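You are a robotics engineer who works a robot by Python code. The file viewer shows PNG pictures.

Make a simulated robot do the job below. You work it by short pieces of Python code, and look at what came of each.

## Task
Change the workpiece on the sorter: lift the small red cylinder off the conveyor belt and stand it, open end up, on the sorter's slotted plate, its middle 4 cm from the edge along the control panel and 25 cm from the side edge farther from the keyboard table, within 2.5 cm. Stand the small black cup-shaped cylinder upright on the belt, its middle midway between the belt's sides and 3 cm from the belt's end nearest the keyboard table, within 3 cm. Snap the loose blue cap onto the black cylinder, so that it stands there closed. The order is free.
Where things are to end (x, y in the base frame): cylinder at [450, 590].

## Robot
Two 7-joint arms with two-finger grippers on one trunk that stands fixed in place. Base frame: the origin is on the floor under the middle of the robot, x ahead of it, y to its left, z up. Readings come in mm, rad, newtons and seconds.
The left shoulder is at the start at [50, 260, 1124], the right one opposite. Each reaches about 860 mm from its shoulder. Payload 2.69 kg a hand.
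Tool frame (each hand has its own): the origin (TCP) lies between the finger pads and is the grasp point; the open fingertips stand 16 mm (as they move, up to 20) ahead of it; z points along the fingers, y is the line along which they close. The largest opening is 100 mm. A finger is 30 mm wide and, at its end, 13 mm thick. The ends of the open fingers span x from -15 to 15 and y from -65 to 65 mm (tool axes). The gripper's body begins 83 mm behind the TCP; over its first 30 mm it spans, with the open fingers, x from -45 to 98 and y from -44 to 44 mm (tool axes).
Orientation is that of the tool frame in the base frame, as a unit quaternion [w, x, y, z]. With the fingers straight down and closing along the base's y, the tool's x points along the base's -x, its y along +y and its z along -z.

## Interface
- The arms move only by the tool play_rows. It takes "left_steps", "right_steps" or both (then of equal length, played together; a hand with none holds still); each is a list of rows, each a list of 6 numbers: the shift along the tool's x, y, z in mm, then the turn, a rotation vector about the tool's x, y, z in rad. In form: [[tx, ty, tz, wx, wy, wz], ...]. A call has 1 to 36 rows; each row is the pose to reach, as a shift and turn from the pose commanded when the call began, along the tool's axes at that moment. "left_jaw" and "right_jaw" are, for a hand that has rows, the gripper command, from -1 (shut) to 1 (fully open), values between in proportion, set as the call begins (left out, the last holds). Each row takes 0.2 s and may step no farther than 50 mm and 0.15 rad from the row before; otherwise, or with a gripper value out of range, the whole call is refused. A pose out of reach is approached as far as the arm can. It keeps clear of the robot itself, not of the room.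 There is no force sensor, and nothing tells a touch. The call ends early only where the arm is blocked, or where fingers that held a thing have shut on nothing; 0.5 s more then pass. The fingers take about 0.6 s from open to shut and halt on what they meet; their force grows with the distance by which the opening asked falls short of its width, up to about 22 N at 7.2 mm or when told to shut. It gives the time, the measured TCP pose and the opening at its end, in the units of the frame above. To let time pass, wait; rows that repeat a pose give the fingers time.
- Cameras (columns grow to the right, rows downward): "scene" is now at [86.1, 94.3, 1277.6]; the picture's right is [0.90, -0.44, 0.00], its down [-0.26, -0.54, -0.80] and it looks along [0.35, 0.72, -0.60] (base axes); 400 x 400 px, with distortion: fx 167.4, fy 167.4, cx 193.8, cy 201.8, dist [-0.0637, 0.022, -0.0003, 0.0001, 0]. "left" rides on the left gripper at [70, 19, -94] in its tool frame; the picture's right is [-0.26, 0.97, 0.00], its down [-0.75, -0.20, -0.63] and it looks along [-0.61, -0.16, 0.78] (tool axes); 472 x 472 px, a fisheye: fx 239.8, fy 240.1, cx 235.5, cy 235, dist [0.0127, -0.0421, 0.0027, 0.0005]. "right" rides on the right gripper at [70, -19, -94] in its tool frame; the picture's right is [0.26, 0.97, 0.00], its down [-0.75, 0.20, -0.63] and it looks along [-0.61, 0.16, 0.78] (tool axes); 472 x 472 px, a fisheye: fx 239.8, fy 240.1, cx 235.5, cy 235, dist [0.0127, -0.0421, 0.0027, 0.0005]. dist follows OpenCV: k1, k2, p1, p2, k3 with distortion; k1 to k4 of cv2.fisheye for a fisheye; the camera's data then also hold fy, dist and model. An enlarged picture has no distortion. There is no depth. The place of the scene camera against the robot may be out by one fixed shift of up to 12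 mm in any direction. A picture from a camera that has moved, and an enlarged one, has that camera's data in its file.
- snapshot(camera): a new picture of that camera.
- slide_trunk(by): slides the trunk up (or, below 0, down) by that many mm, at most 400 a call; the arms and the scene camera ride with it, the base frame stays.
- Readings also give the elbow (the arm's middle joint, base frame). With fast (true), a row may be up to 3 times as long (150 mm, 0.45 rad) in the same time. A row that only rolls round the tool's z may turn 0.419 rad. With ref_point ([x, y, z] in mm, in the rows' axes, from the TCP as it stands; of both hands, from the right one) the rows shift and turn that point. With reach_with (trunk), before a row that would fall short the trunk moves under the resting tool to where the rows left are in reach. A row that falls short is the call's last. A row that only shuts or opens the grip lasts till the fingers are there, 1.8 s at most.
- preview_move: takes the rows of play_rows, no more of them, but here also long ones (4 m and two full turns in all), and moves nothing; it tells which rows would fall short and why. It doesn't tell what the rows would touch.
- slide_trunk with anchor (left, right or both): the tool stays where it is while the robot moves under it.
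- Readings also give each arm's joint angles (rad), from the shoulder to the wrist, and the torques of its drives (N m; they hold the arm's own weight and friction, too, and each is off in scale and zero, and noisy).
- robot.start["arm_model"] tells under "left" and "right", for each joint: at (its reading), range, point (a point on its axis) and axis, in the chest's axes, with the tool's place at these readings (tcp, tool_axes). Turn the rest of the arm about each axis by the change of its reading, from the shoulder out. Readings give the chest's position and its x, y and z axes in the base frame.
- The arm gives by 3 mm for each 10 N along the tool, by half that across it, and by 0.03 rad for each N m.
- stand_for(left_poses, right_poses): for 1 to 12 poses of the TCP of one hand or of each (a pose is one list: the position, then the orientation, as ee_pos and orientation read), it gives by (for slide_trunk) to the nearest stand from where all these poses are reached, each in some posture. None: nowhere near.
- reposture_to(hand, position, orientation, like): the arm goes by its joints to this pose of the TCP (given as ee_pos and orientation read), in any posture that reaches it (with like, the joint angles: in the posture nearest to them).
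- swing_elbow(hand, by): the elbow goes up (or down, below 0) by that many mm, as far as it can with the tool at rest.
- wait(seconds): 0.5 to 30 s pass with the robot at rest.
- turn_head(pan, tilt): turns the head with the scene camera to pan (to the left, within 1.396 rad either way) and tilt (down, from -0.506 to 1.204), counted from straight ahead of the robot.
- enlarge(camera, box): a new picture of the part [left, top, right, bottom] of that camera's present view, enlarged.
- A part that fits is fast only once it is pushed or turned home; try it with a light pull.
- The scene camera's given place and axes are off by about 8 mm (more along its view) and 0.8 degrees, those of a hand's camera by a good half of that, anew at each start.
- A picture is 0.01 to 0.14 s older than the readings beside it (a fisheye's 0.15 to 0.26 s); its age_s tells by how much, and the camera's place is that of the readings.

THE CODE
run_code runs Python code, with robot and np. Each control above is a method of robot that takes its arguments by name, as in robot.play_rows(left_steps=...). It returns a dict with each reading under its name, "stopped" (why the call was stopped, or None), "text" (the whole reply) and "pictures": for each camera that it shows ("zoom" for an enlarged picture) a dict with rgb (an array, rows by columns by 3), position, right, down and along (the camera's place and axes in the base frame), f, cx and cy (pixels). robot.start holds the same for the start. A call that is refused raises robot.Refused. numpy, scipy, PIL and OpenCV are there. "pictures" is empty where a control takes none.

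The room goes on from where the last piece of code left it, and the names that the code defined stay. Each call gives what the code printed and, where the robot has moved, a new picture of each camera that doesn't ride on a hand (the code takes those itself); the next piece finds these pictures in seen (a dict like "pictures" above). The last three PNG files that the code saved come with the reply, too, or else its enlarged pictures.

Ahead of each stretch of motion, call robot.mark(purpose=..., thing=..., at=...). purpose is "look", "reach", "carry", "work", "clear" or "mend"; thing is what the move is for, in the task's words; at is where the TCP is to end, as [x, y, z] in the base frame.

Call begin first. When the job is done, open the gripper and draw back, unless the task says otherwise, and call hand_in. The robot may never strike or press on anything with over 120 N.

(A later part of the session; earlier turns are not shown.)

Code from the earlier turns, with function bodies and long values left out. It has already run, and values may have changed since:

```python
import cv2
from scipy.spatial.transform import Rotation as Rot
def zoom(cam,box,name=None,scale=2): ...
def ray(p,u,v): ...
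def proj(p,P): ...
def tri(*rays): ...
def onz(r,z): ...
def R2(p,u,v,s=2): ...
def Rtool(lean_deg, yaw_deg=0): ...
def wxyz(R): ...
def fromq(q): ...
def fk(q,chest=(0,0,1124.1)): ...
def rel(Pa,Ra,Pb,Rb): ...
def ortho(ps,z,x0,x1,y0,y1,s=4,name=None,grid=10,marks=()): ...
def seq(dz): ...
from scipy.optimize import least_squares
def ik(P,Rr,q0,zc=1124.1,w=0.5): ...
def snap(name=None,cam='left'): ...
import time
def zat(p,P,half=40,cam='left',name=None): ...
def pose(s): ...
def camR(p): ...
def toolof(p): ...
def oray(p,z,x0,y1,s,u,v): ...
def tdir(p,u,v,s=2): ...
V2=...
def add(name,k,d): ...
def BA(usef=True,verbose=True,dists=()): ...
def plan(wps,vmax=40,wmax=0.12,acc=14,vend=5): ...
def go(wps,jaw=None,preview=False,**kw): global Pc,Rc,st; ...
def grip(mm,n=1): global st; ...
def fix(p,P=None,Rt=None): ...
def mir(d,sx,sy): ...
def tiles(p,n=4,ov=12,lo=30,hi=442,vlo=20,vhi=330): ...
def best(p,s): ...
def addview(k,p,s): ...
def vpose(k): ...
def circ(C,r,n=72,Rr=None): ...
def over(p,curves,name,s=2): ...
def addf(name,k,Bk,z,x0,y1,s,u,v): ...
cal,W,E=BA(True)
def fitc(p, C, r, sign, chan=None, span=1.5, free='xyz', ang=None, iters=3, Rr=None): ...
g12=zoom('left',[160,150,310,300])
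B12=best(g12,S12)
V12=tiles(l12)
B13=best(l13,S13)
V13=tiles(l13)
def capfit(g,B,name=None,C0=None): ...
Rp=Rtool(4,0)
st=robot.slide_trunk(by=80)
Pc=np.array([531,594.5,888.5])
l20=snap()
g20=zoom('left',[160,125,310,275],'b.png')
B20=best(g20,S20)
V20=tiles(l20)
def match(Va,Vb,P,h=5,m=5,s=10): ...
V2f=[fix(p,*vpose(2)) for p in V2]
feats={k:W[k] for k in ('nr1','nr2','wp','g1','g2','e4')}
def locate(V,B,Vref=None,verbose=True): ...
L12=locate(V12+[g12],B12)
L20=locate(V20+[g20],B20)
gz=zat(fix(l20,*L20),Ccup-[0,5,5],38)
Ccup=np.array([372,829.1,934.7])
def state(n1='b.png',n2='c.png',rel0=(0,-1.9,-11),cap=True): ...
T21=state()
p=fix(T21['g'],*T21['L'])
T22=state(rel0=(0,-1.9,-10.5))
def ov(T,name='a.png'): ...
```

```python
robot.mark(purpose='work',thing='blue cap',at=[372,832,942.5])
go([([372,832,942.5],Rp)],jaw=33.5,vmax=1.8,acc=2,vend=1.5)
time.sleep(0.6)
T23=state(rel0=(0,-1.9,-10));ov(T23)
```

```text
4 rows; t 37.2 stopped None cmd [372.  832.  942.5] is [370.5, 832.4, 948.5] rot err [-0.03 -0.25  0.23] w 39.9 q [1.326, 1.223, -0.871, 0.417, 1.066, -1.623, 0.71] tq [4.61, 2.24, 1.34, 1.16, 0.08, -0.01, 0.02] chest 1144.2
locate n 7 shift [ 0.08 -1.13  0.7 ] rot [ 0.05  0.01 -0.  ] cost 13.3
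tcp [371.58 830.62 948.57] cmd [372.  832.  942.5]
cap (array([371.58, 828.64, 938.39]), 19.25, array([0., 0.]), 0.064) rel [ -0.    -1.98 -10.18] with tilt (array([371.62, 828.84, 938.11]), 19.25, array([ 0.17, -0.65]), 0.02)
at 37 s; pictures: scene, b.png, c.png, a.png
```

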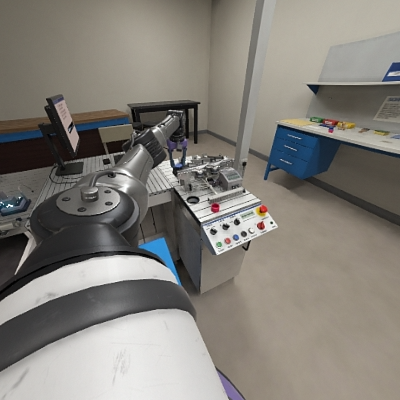

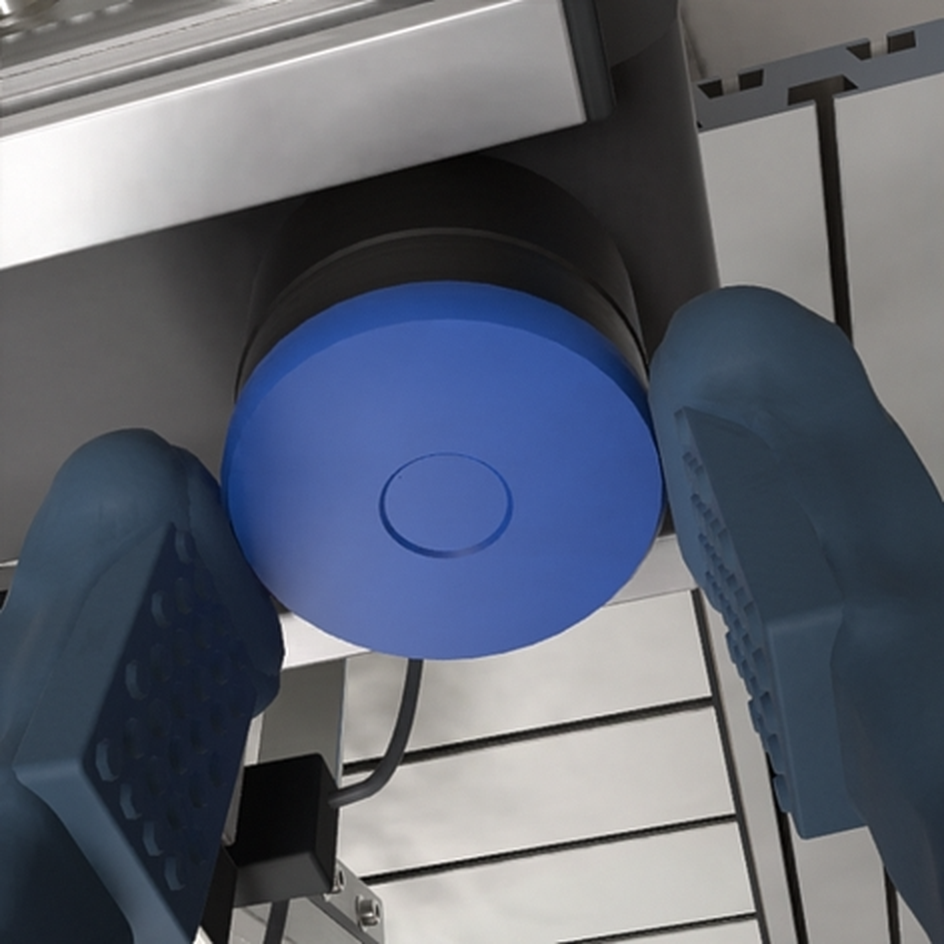

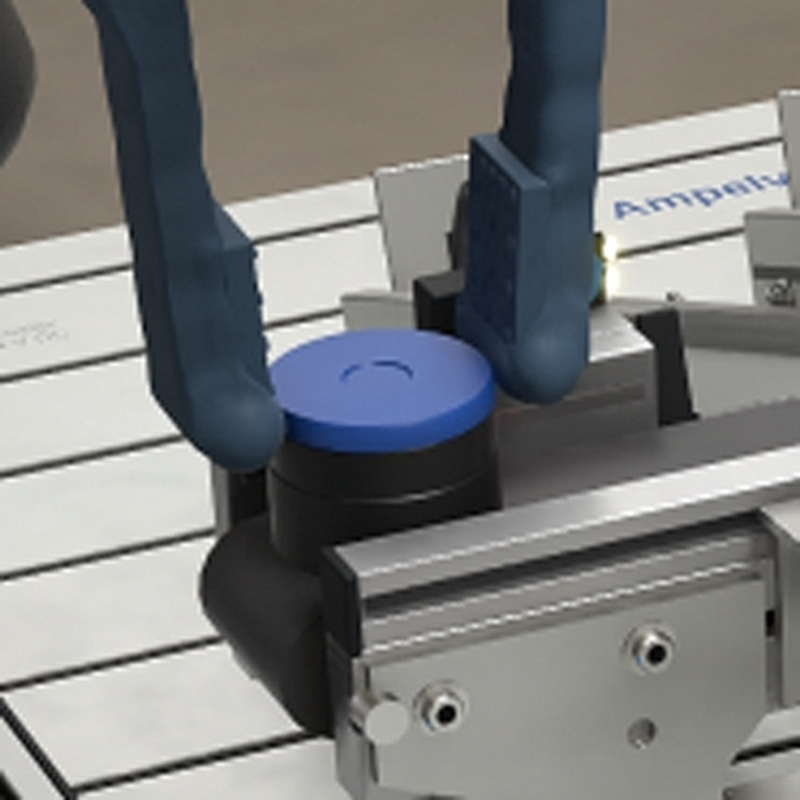

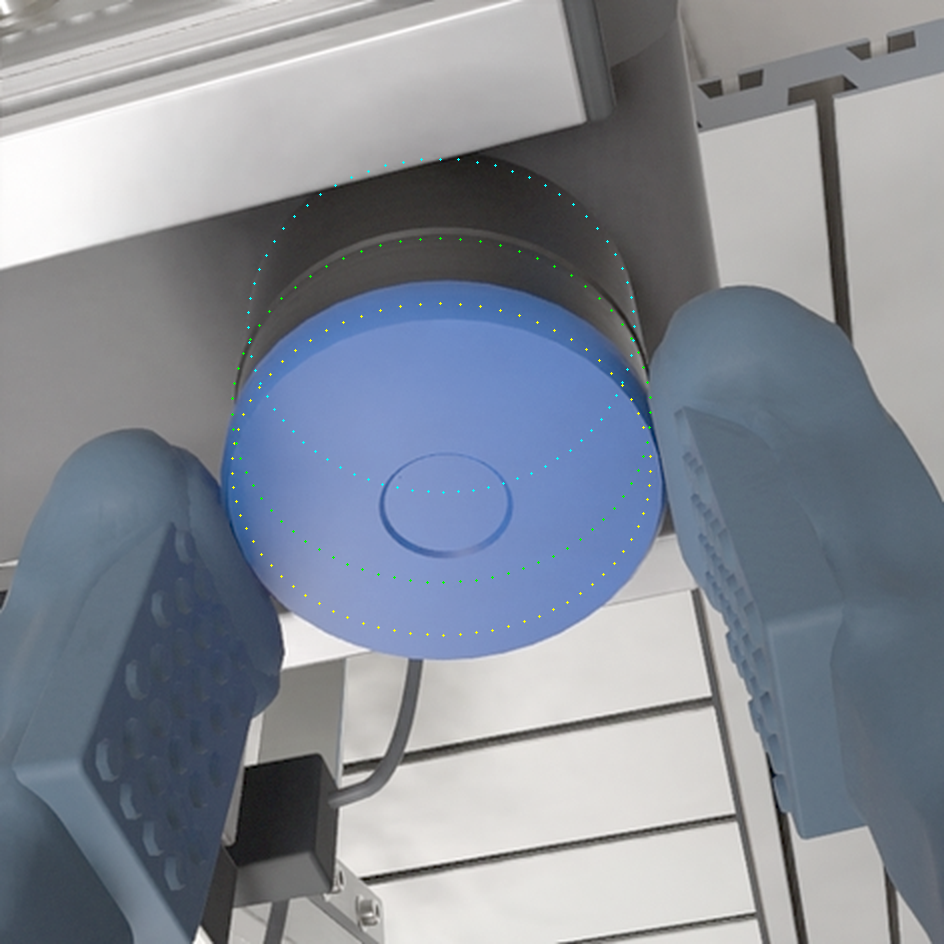

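```python
robot.mark(purpose='work',thing='blue cap',at=[372,832,955])
go([([372,832,955],Rp)],vmax=6,acc=6,vend=3)
time.sleep(0.8)
T24=state(rel0=(0,-1.9,-10.3));ov(T24)
```

```text
3 rows; t 38.0 stopped None cmd [372. 832. 955.] is [371.3, 832.6, 954.8] rot err [-0.27 -0.17  0.16] w 39.9 q [1.347, 1.223, -0.871, 0.424, 1.051, -1.642, 0.712] tq [8.11, 3.1, 2.55, 2.87, -0.28, 0.17, 0.0] chest 1144.5
locate n 7 shift [ 0.16 -0.47  0.  ] rot [ 0.03  0.01 -0.11] cost 20.3
tcp [372.42 830.7  954.64] cmd [372. 832. 955.]
cap (array([372.42, 828.8 , 944.32]), 19.25, array([0., 0.]), 0.052) rel [  0.    -1.91 -10.32] with tilt (array([372.43, 828.87, 944.22]), 19.25, array([-0.09, -0.61]), 0.02)
at 38 s; pictures: scene, b.png, c.png, a.png
```

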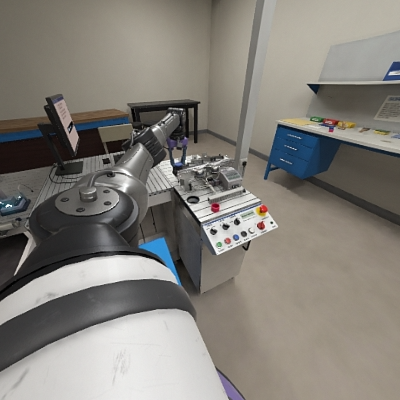

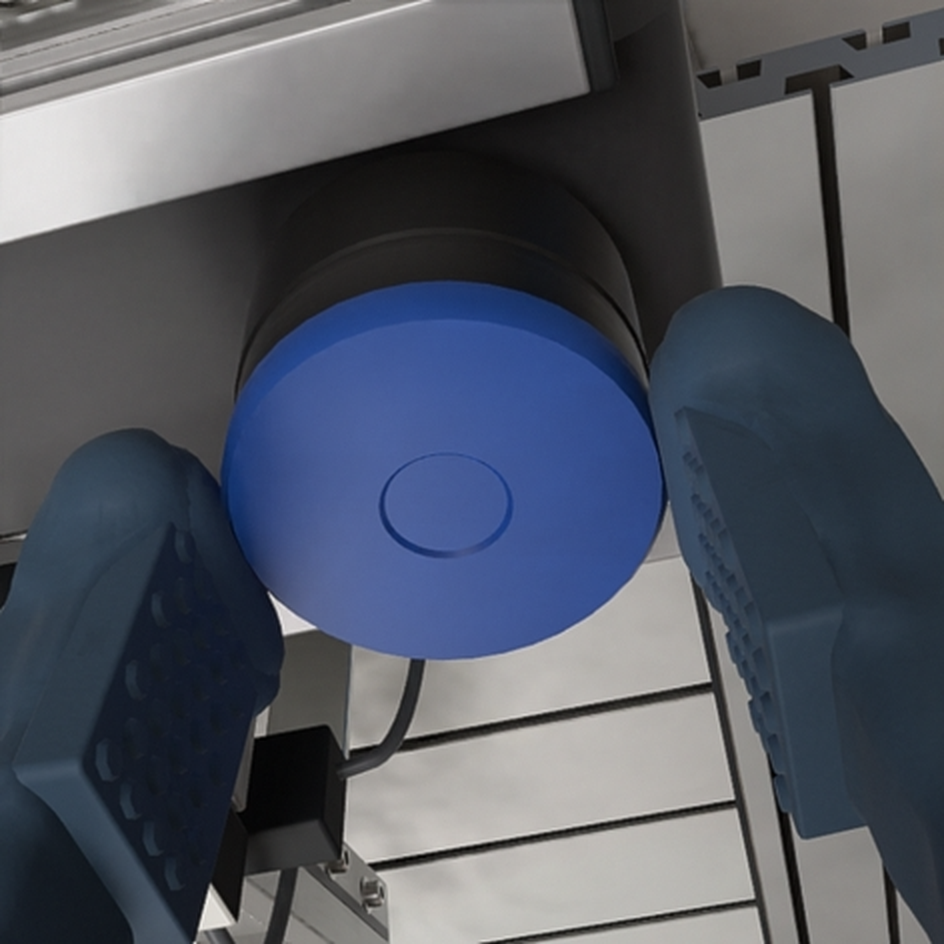

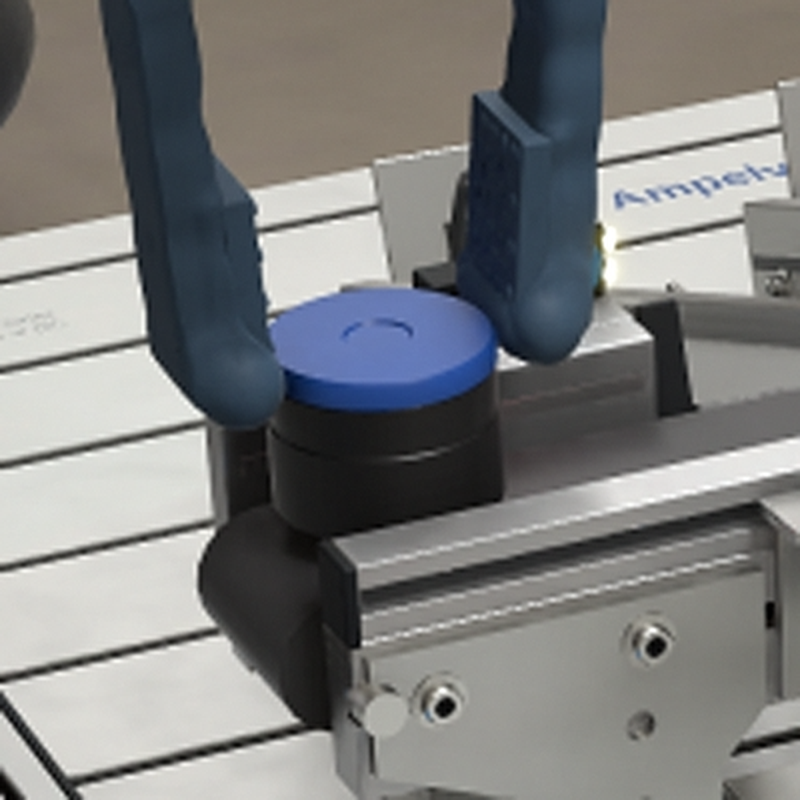

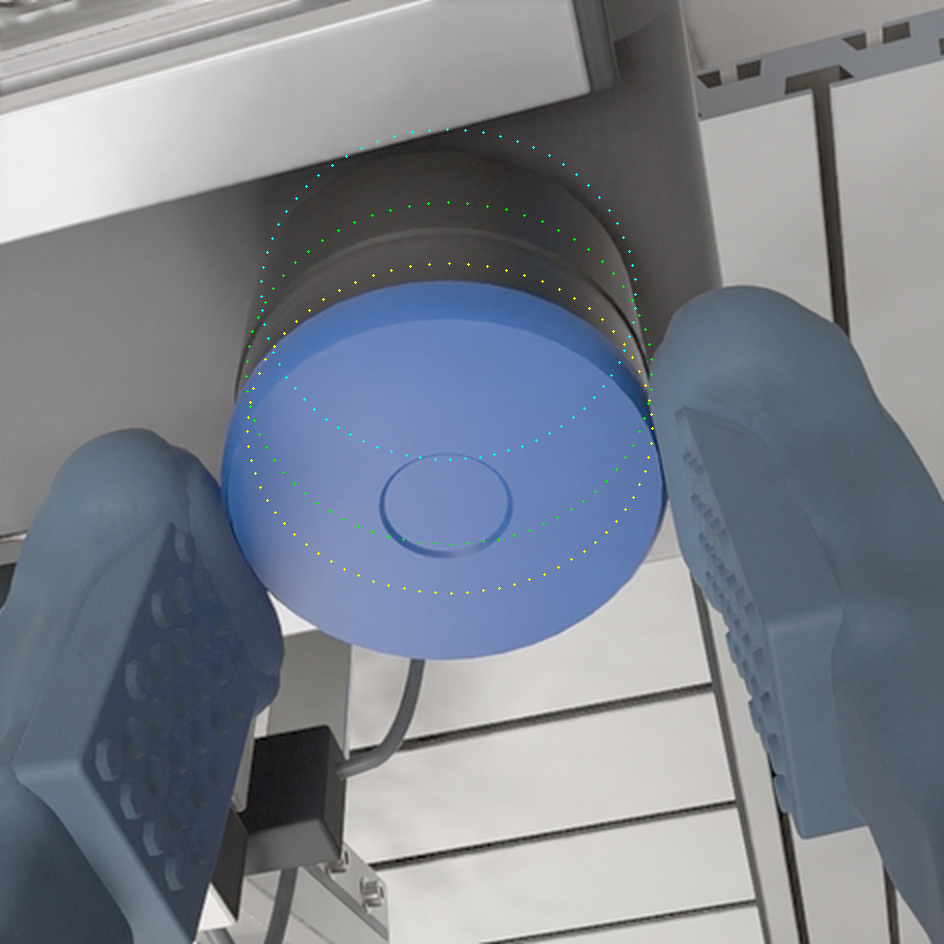

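```python
robot.mark(purpose='carry',thing='small black cup-shaped cylinder',at=[372,831.5,948])
go([([372,831.5,948],Rp)],vmax=5,acc=6,vend=3)
robot.mark(purpose='clear',thing='blue cap',at=[365,755,1050])
grip(60)
go([([372,828,980],Rp),([365,755,1050],Rtool(8,0))],jaw=100,vmax=35,acc=12)
time.sleep(0.8)
lF=snap();BF=best(lF,st);VF=tiles(lF)
gF=zat(lF,[372,828,930],45,name='a.png')
LF=locate(VF,BF)
C=capfit(gF,LF,None,C0=np.array([372,828.5,938.7]))
zF=zoom('scene',[160,130,290,260],'b.png')
zF2=zoom('scene',[167,154,191,178],'c.png')
print('red',fitc(fix(V13[0],*B13),[450,590,816.1],19.3,0,free='xy',span=2,ang=np.arange(60,230,3.)))
```

```text
2 rows; t 38.8 stopped None cmd [372.  831.5 948. ] is [371.0, 831.4, 949.7] rot err [-0.11 -0.    0.08] w 39.9 q [1.325, 1.225, -0.866, 0.428, 1.061, -1.632, 0.716] tq [7.41, 3.27, 2.83, 2.49, -0.18, 0.24, -0.08] chest 1144.6
grip t 39.6 None [372.1, 831.1, 948.1] w 59.5 tq [8.0, 4.07, 2.85, 2.9, -0.15, 0.22, -0.02]
7 rows; t 41.5 stopped None cmd [ 365.  755. 1050.] is [367.1, 756.0, 1049.5] rot err [-0.05 -0.02  0.24] w 99.9 q [1.295, 1.477, -0.881, 1.108, 1.218, -1.869, 1.114] tq [6.53, 3.88, 6.14, 1.34, -0.23, 0.16, -0.07] chest 1144.1
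locate n 8 shift [-0.35  0.01  0.58] rot [ 0.    0.03 -0.02] cost 0.5
cap (array([372.68, 829.09, 937.98]), 19.25, array([0., 0.]), 0.016) rel [   7.05   73.81 -111.64] with tilt (array([372.66, 828.97, 938.13]), 19.25, array([-0.1 , -0.04]), 0.02)
red (array([452.54, 589.1 , 816.1 ]), 19.3, array([0., 0.]), 0.093)
at 41 s; pictures: scene, a.png, b.png, c.png
```

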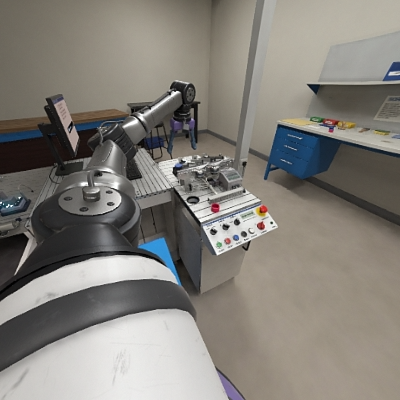

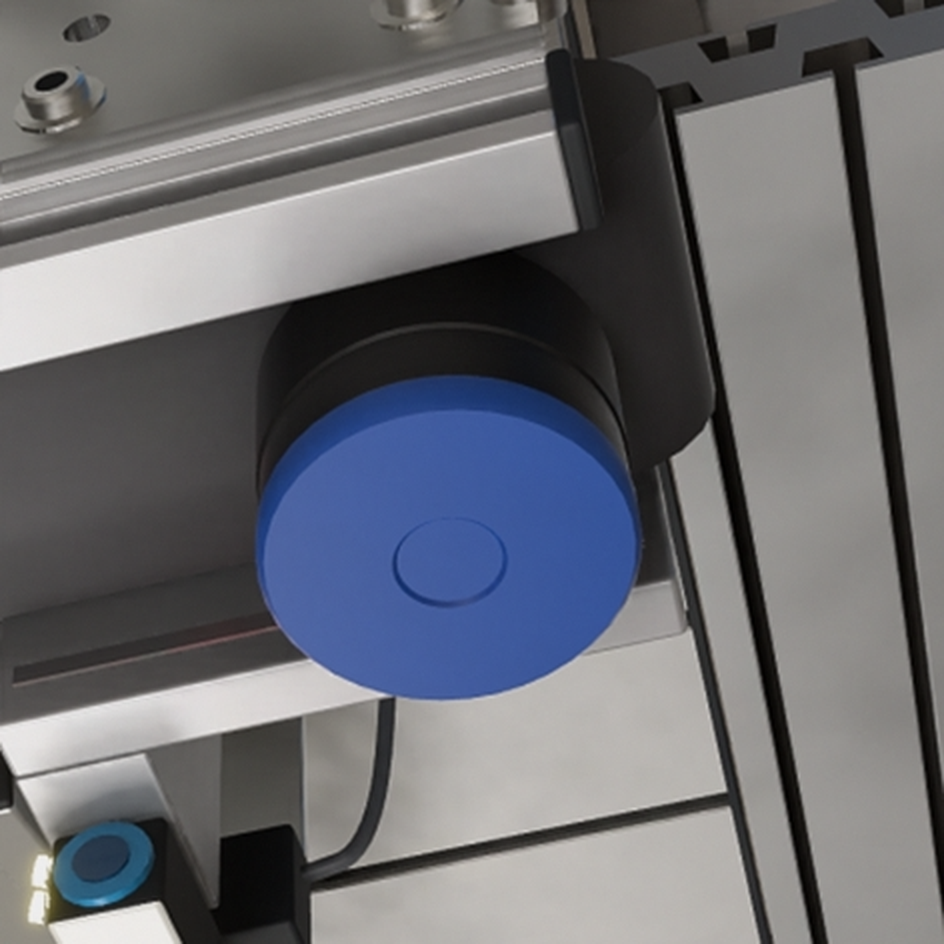

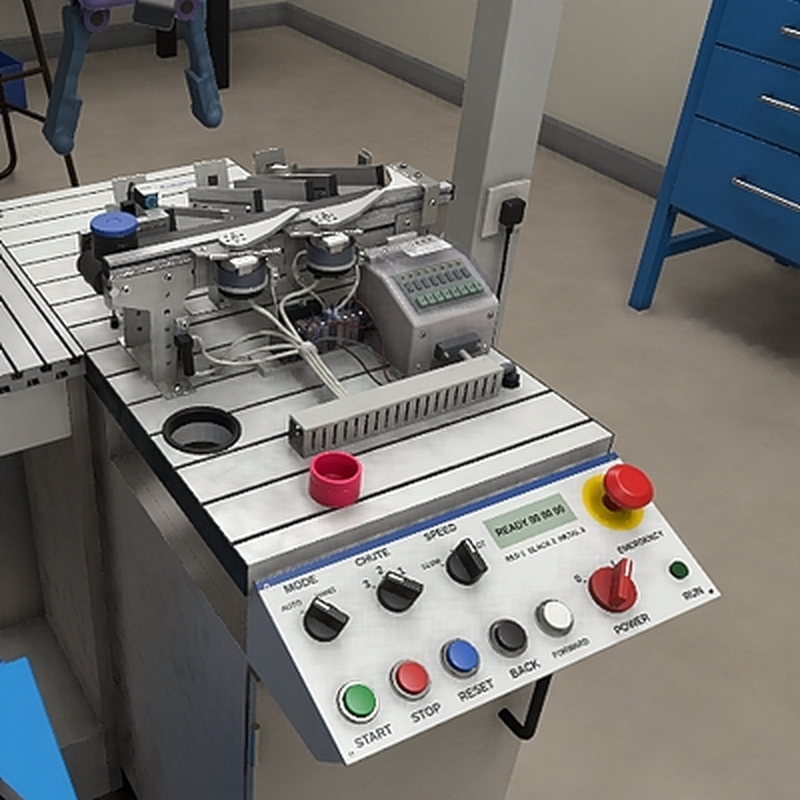

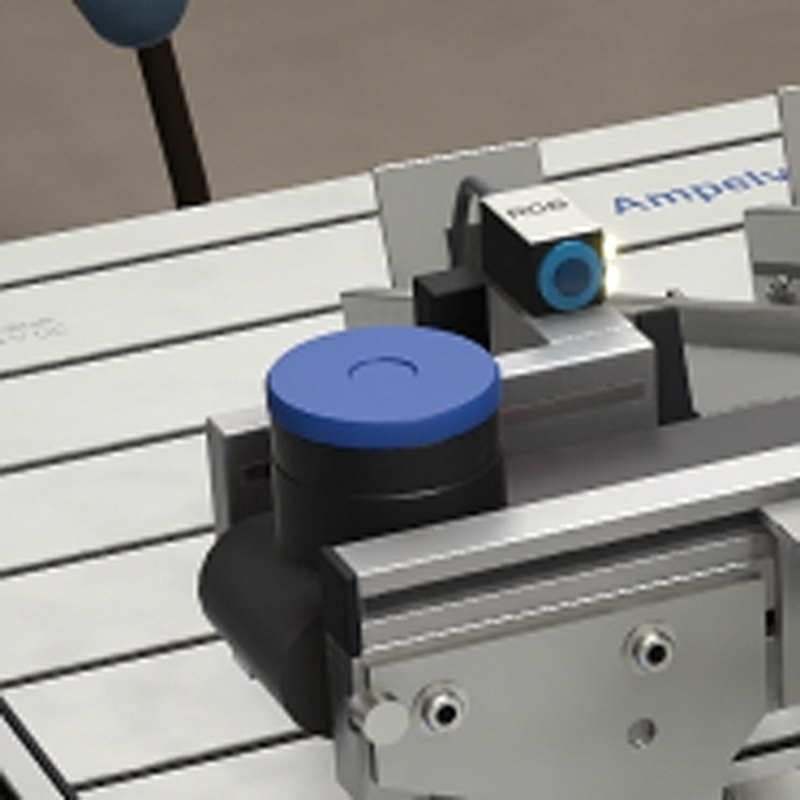

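Request:
hand_in()

```text
Handed in.
```

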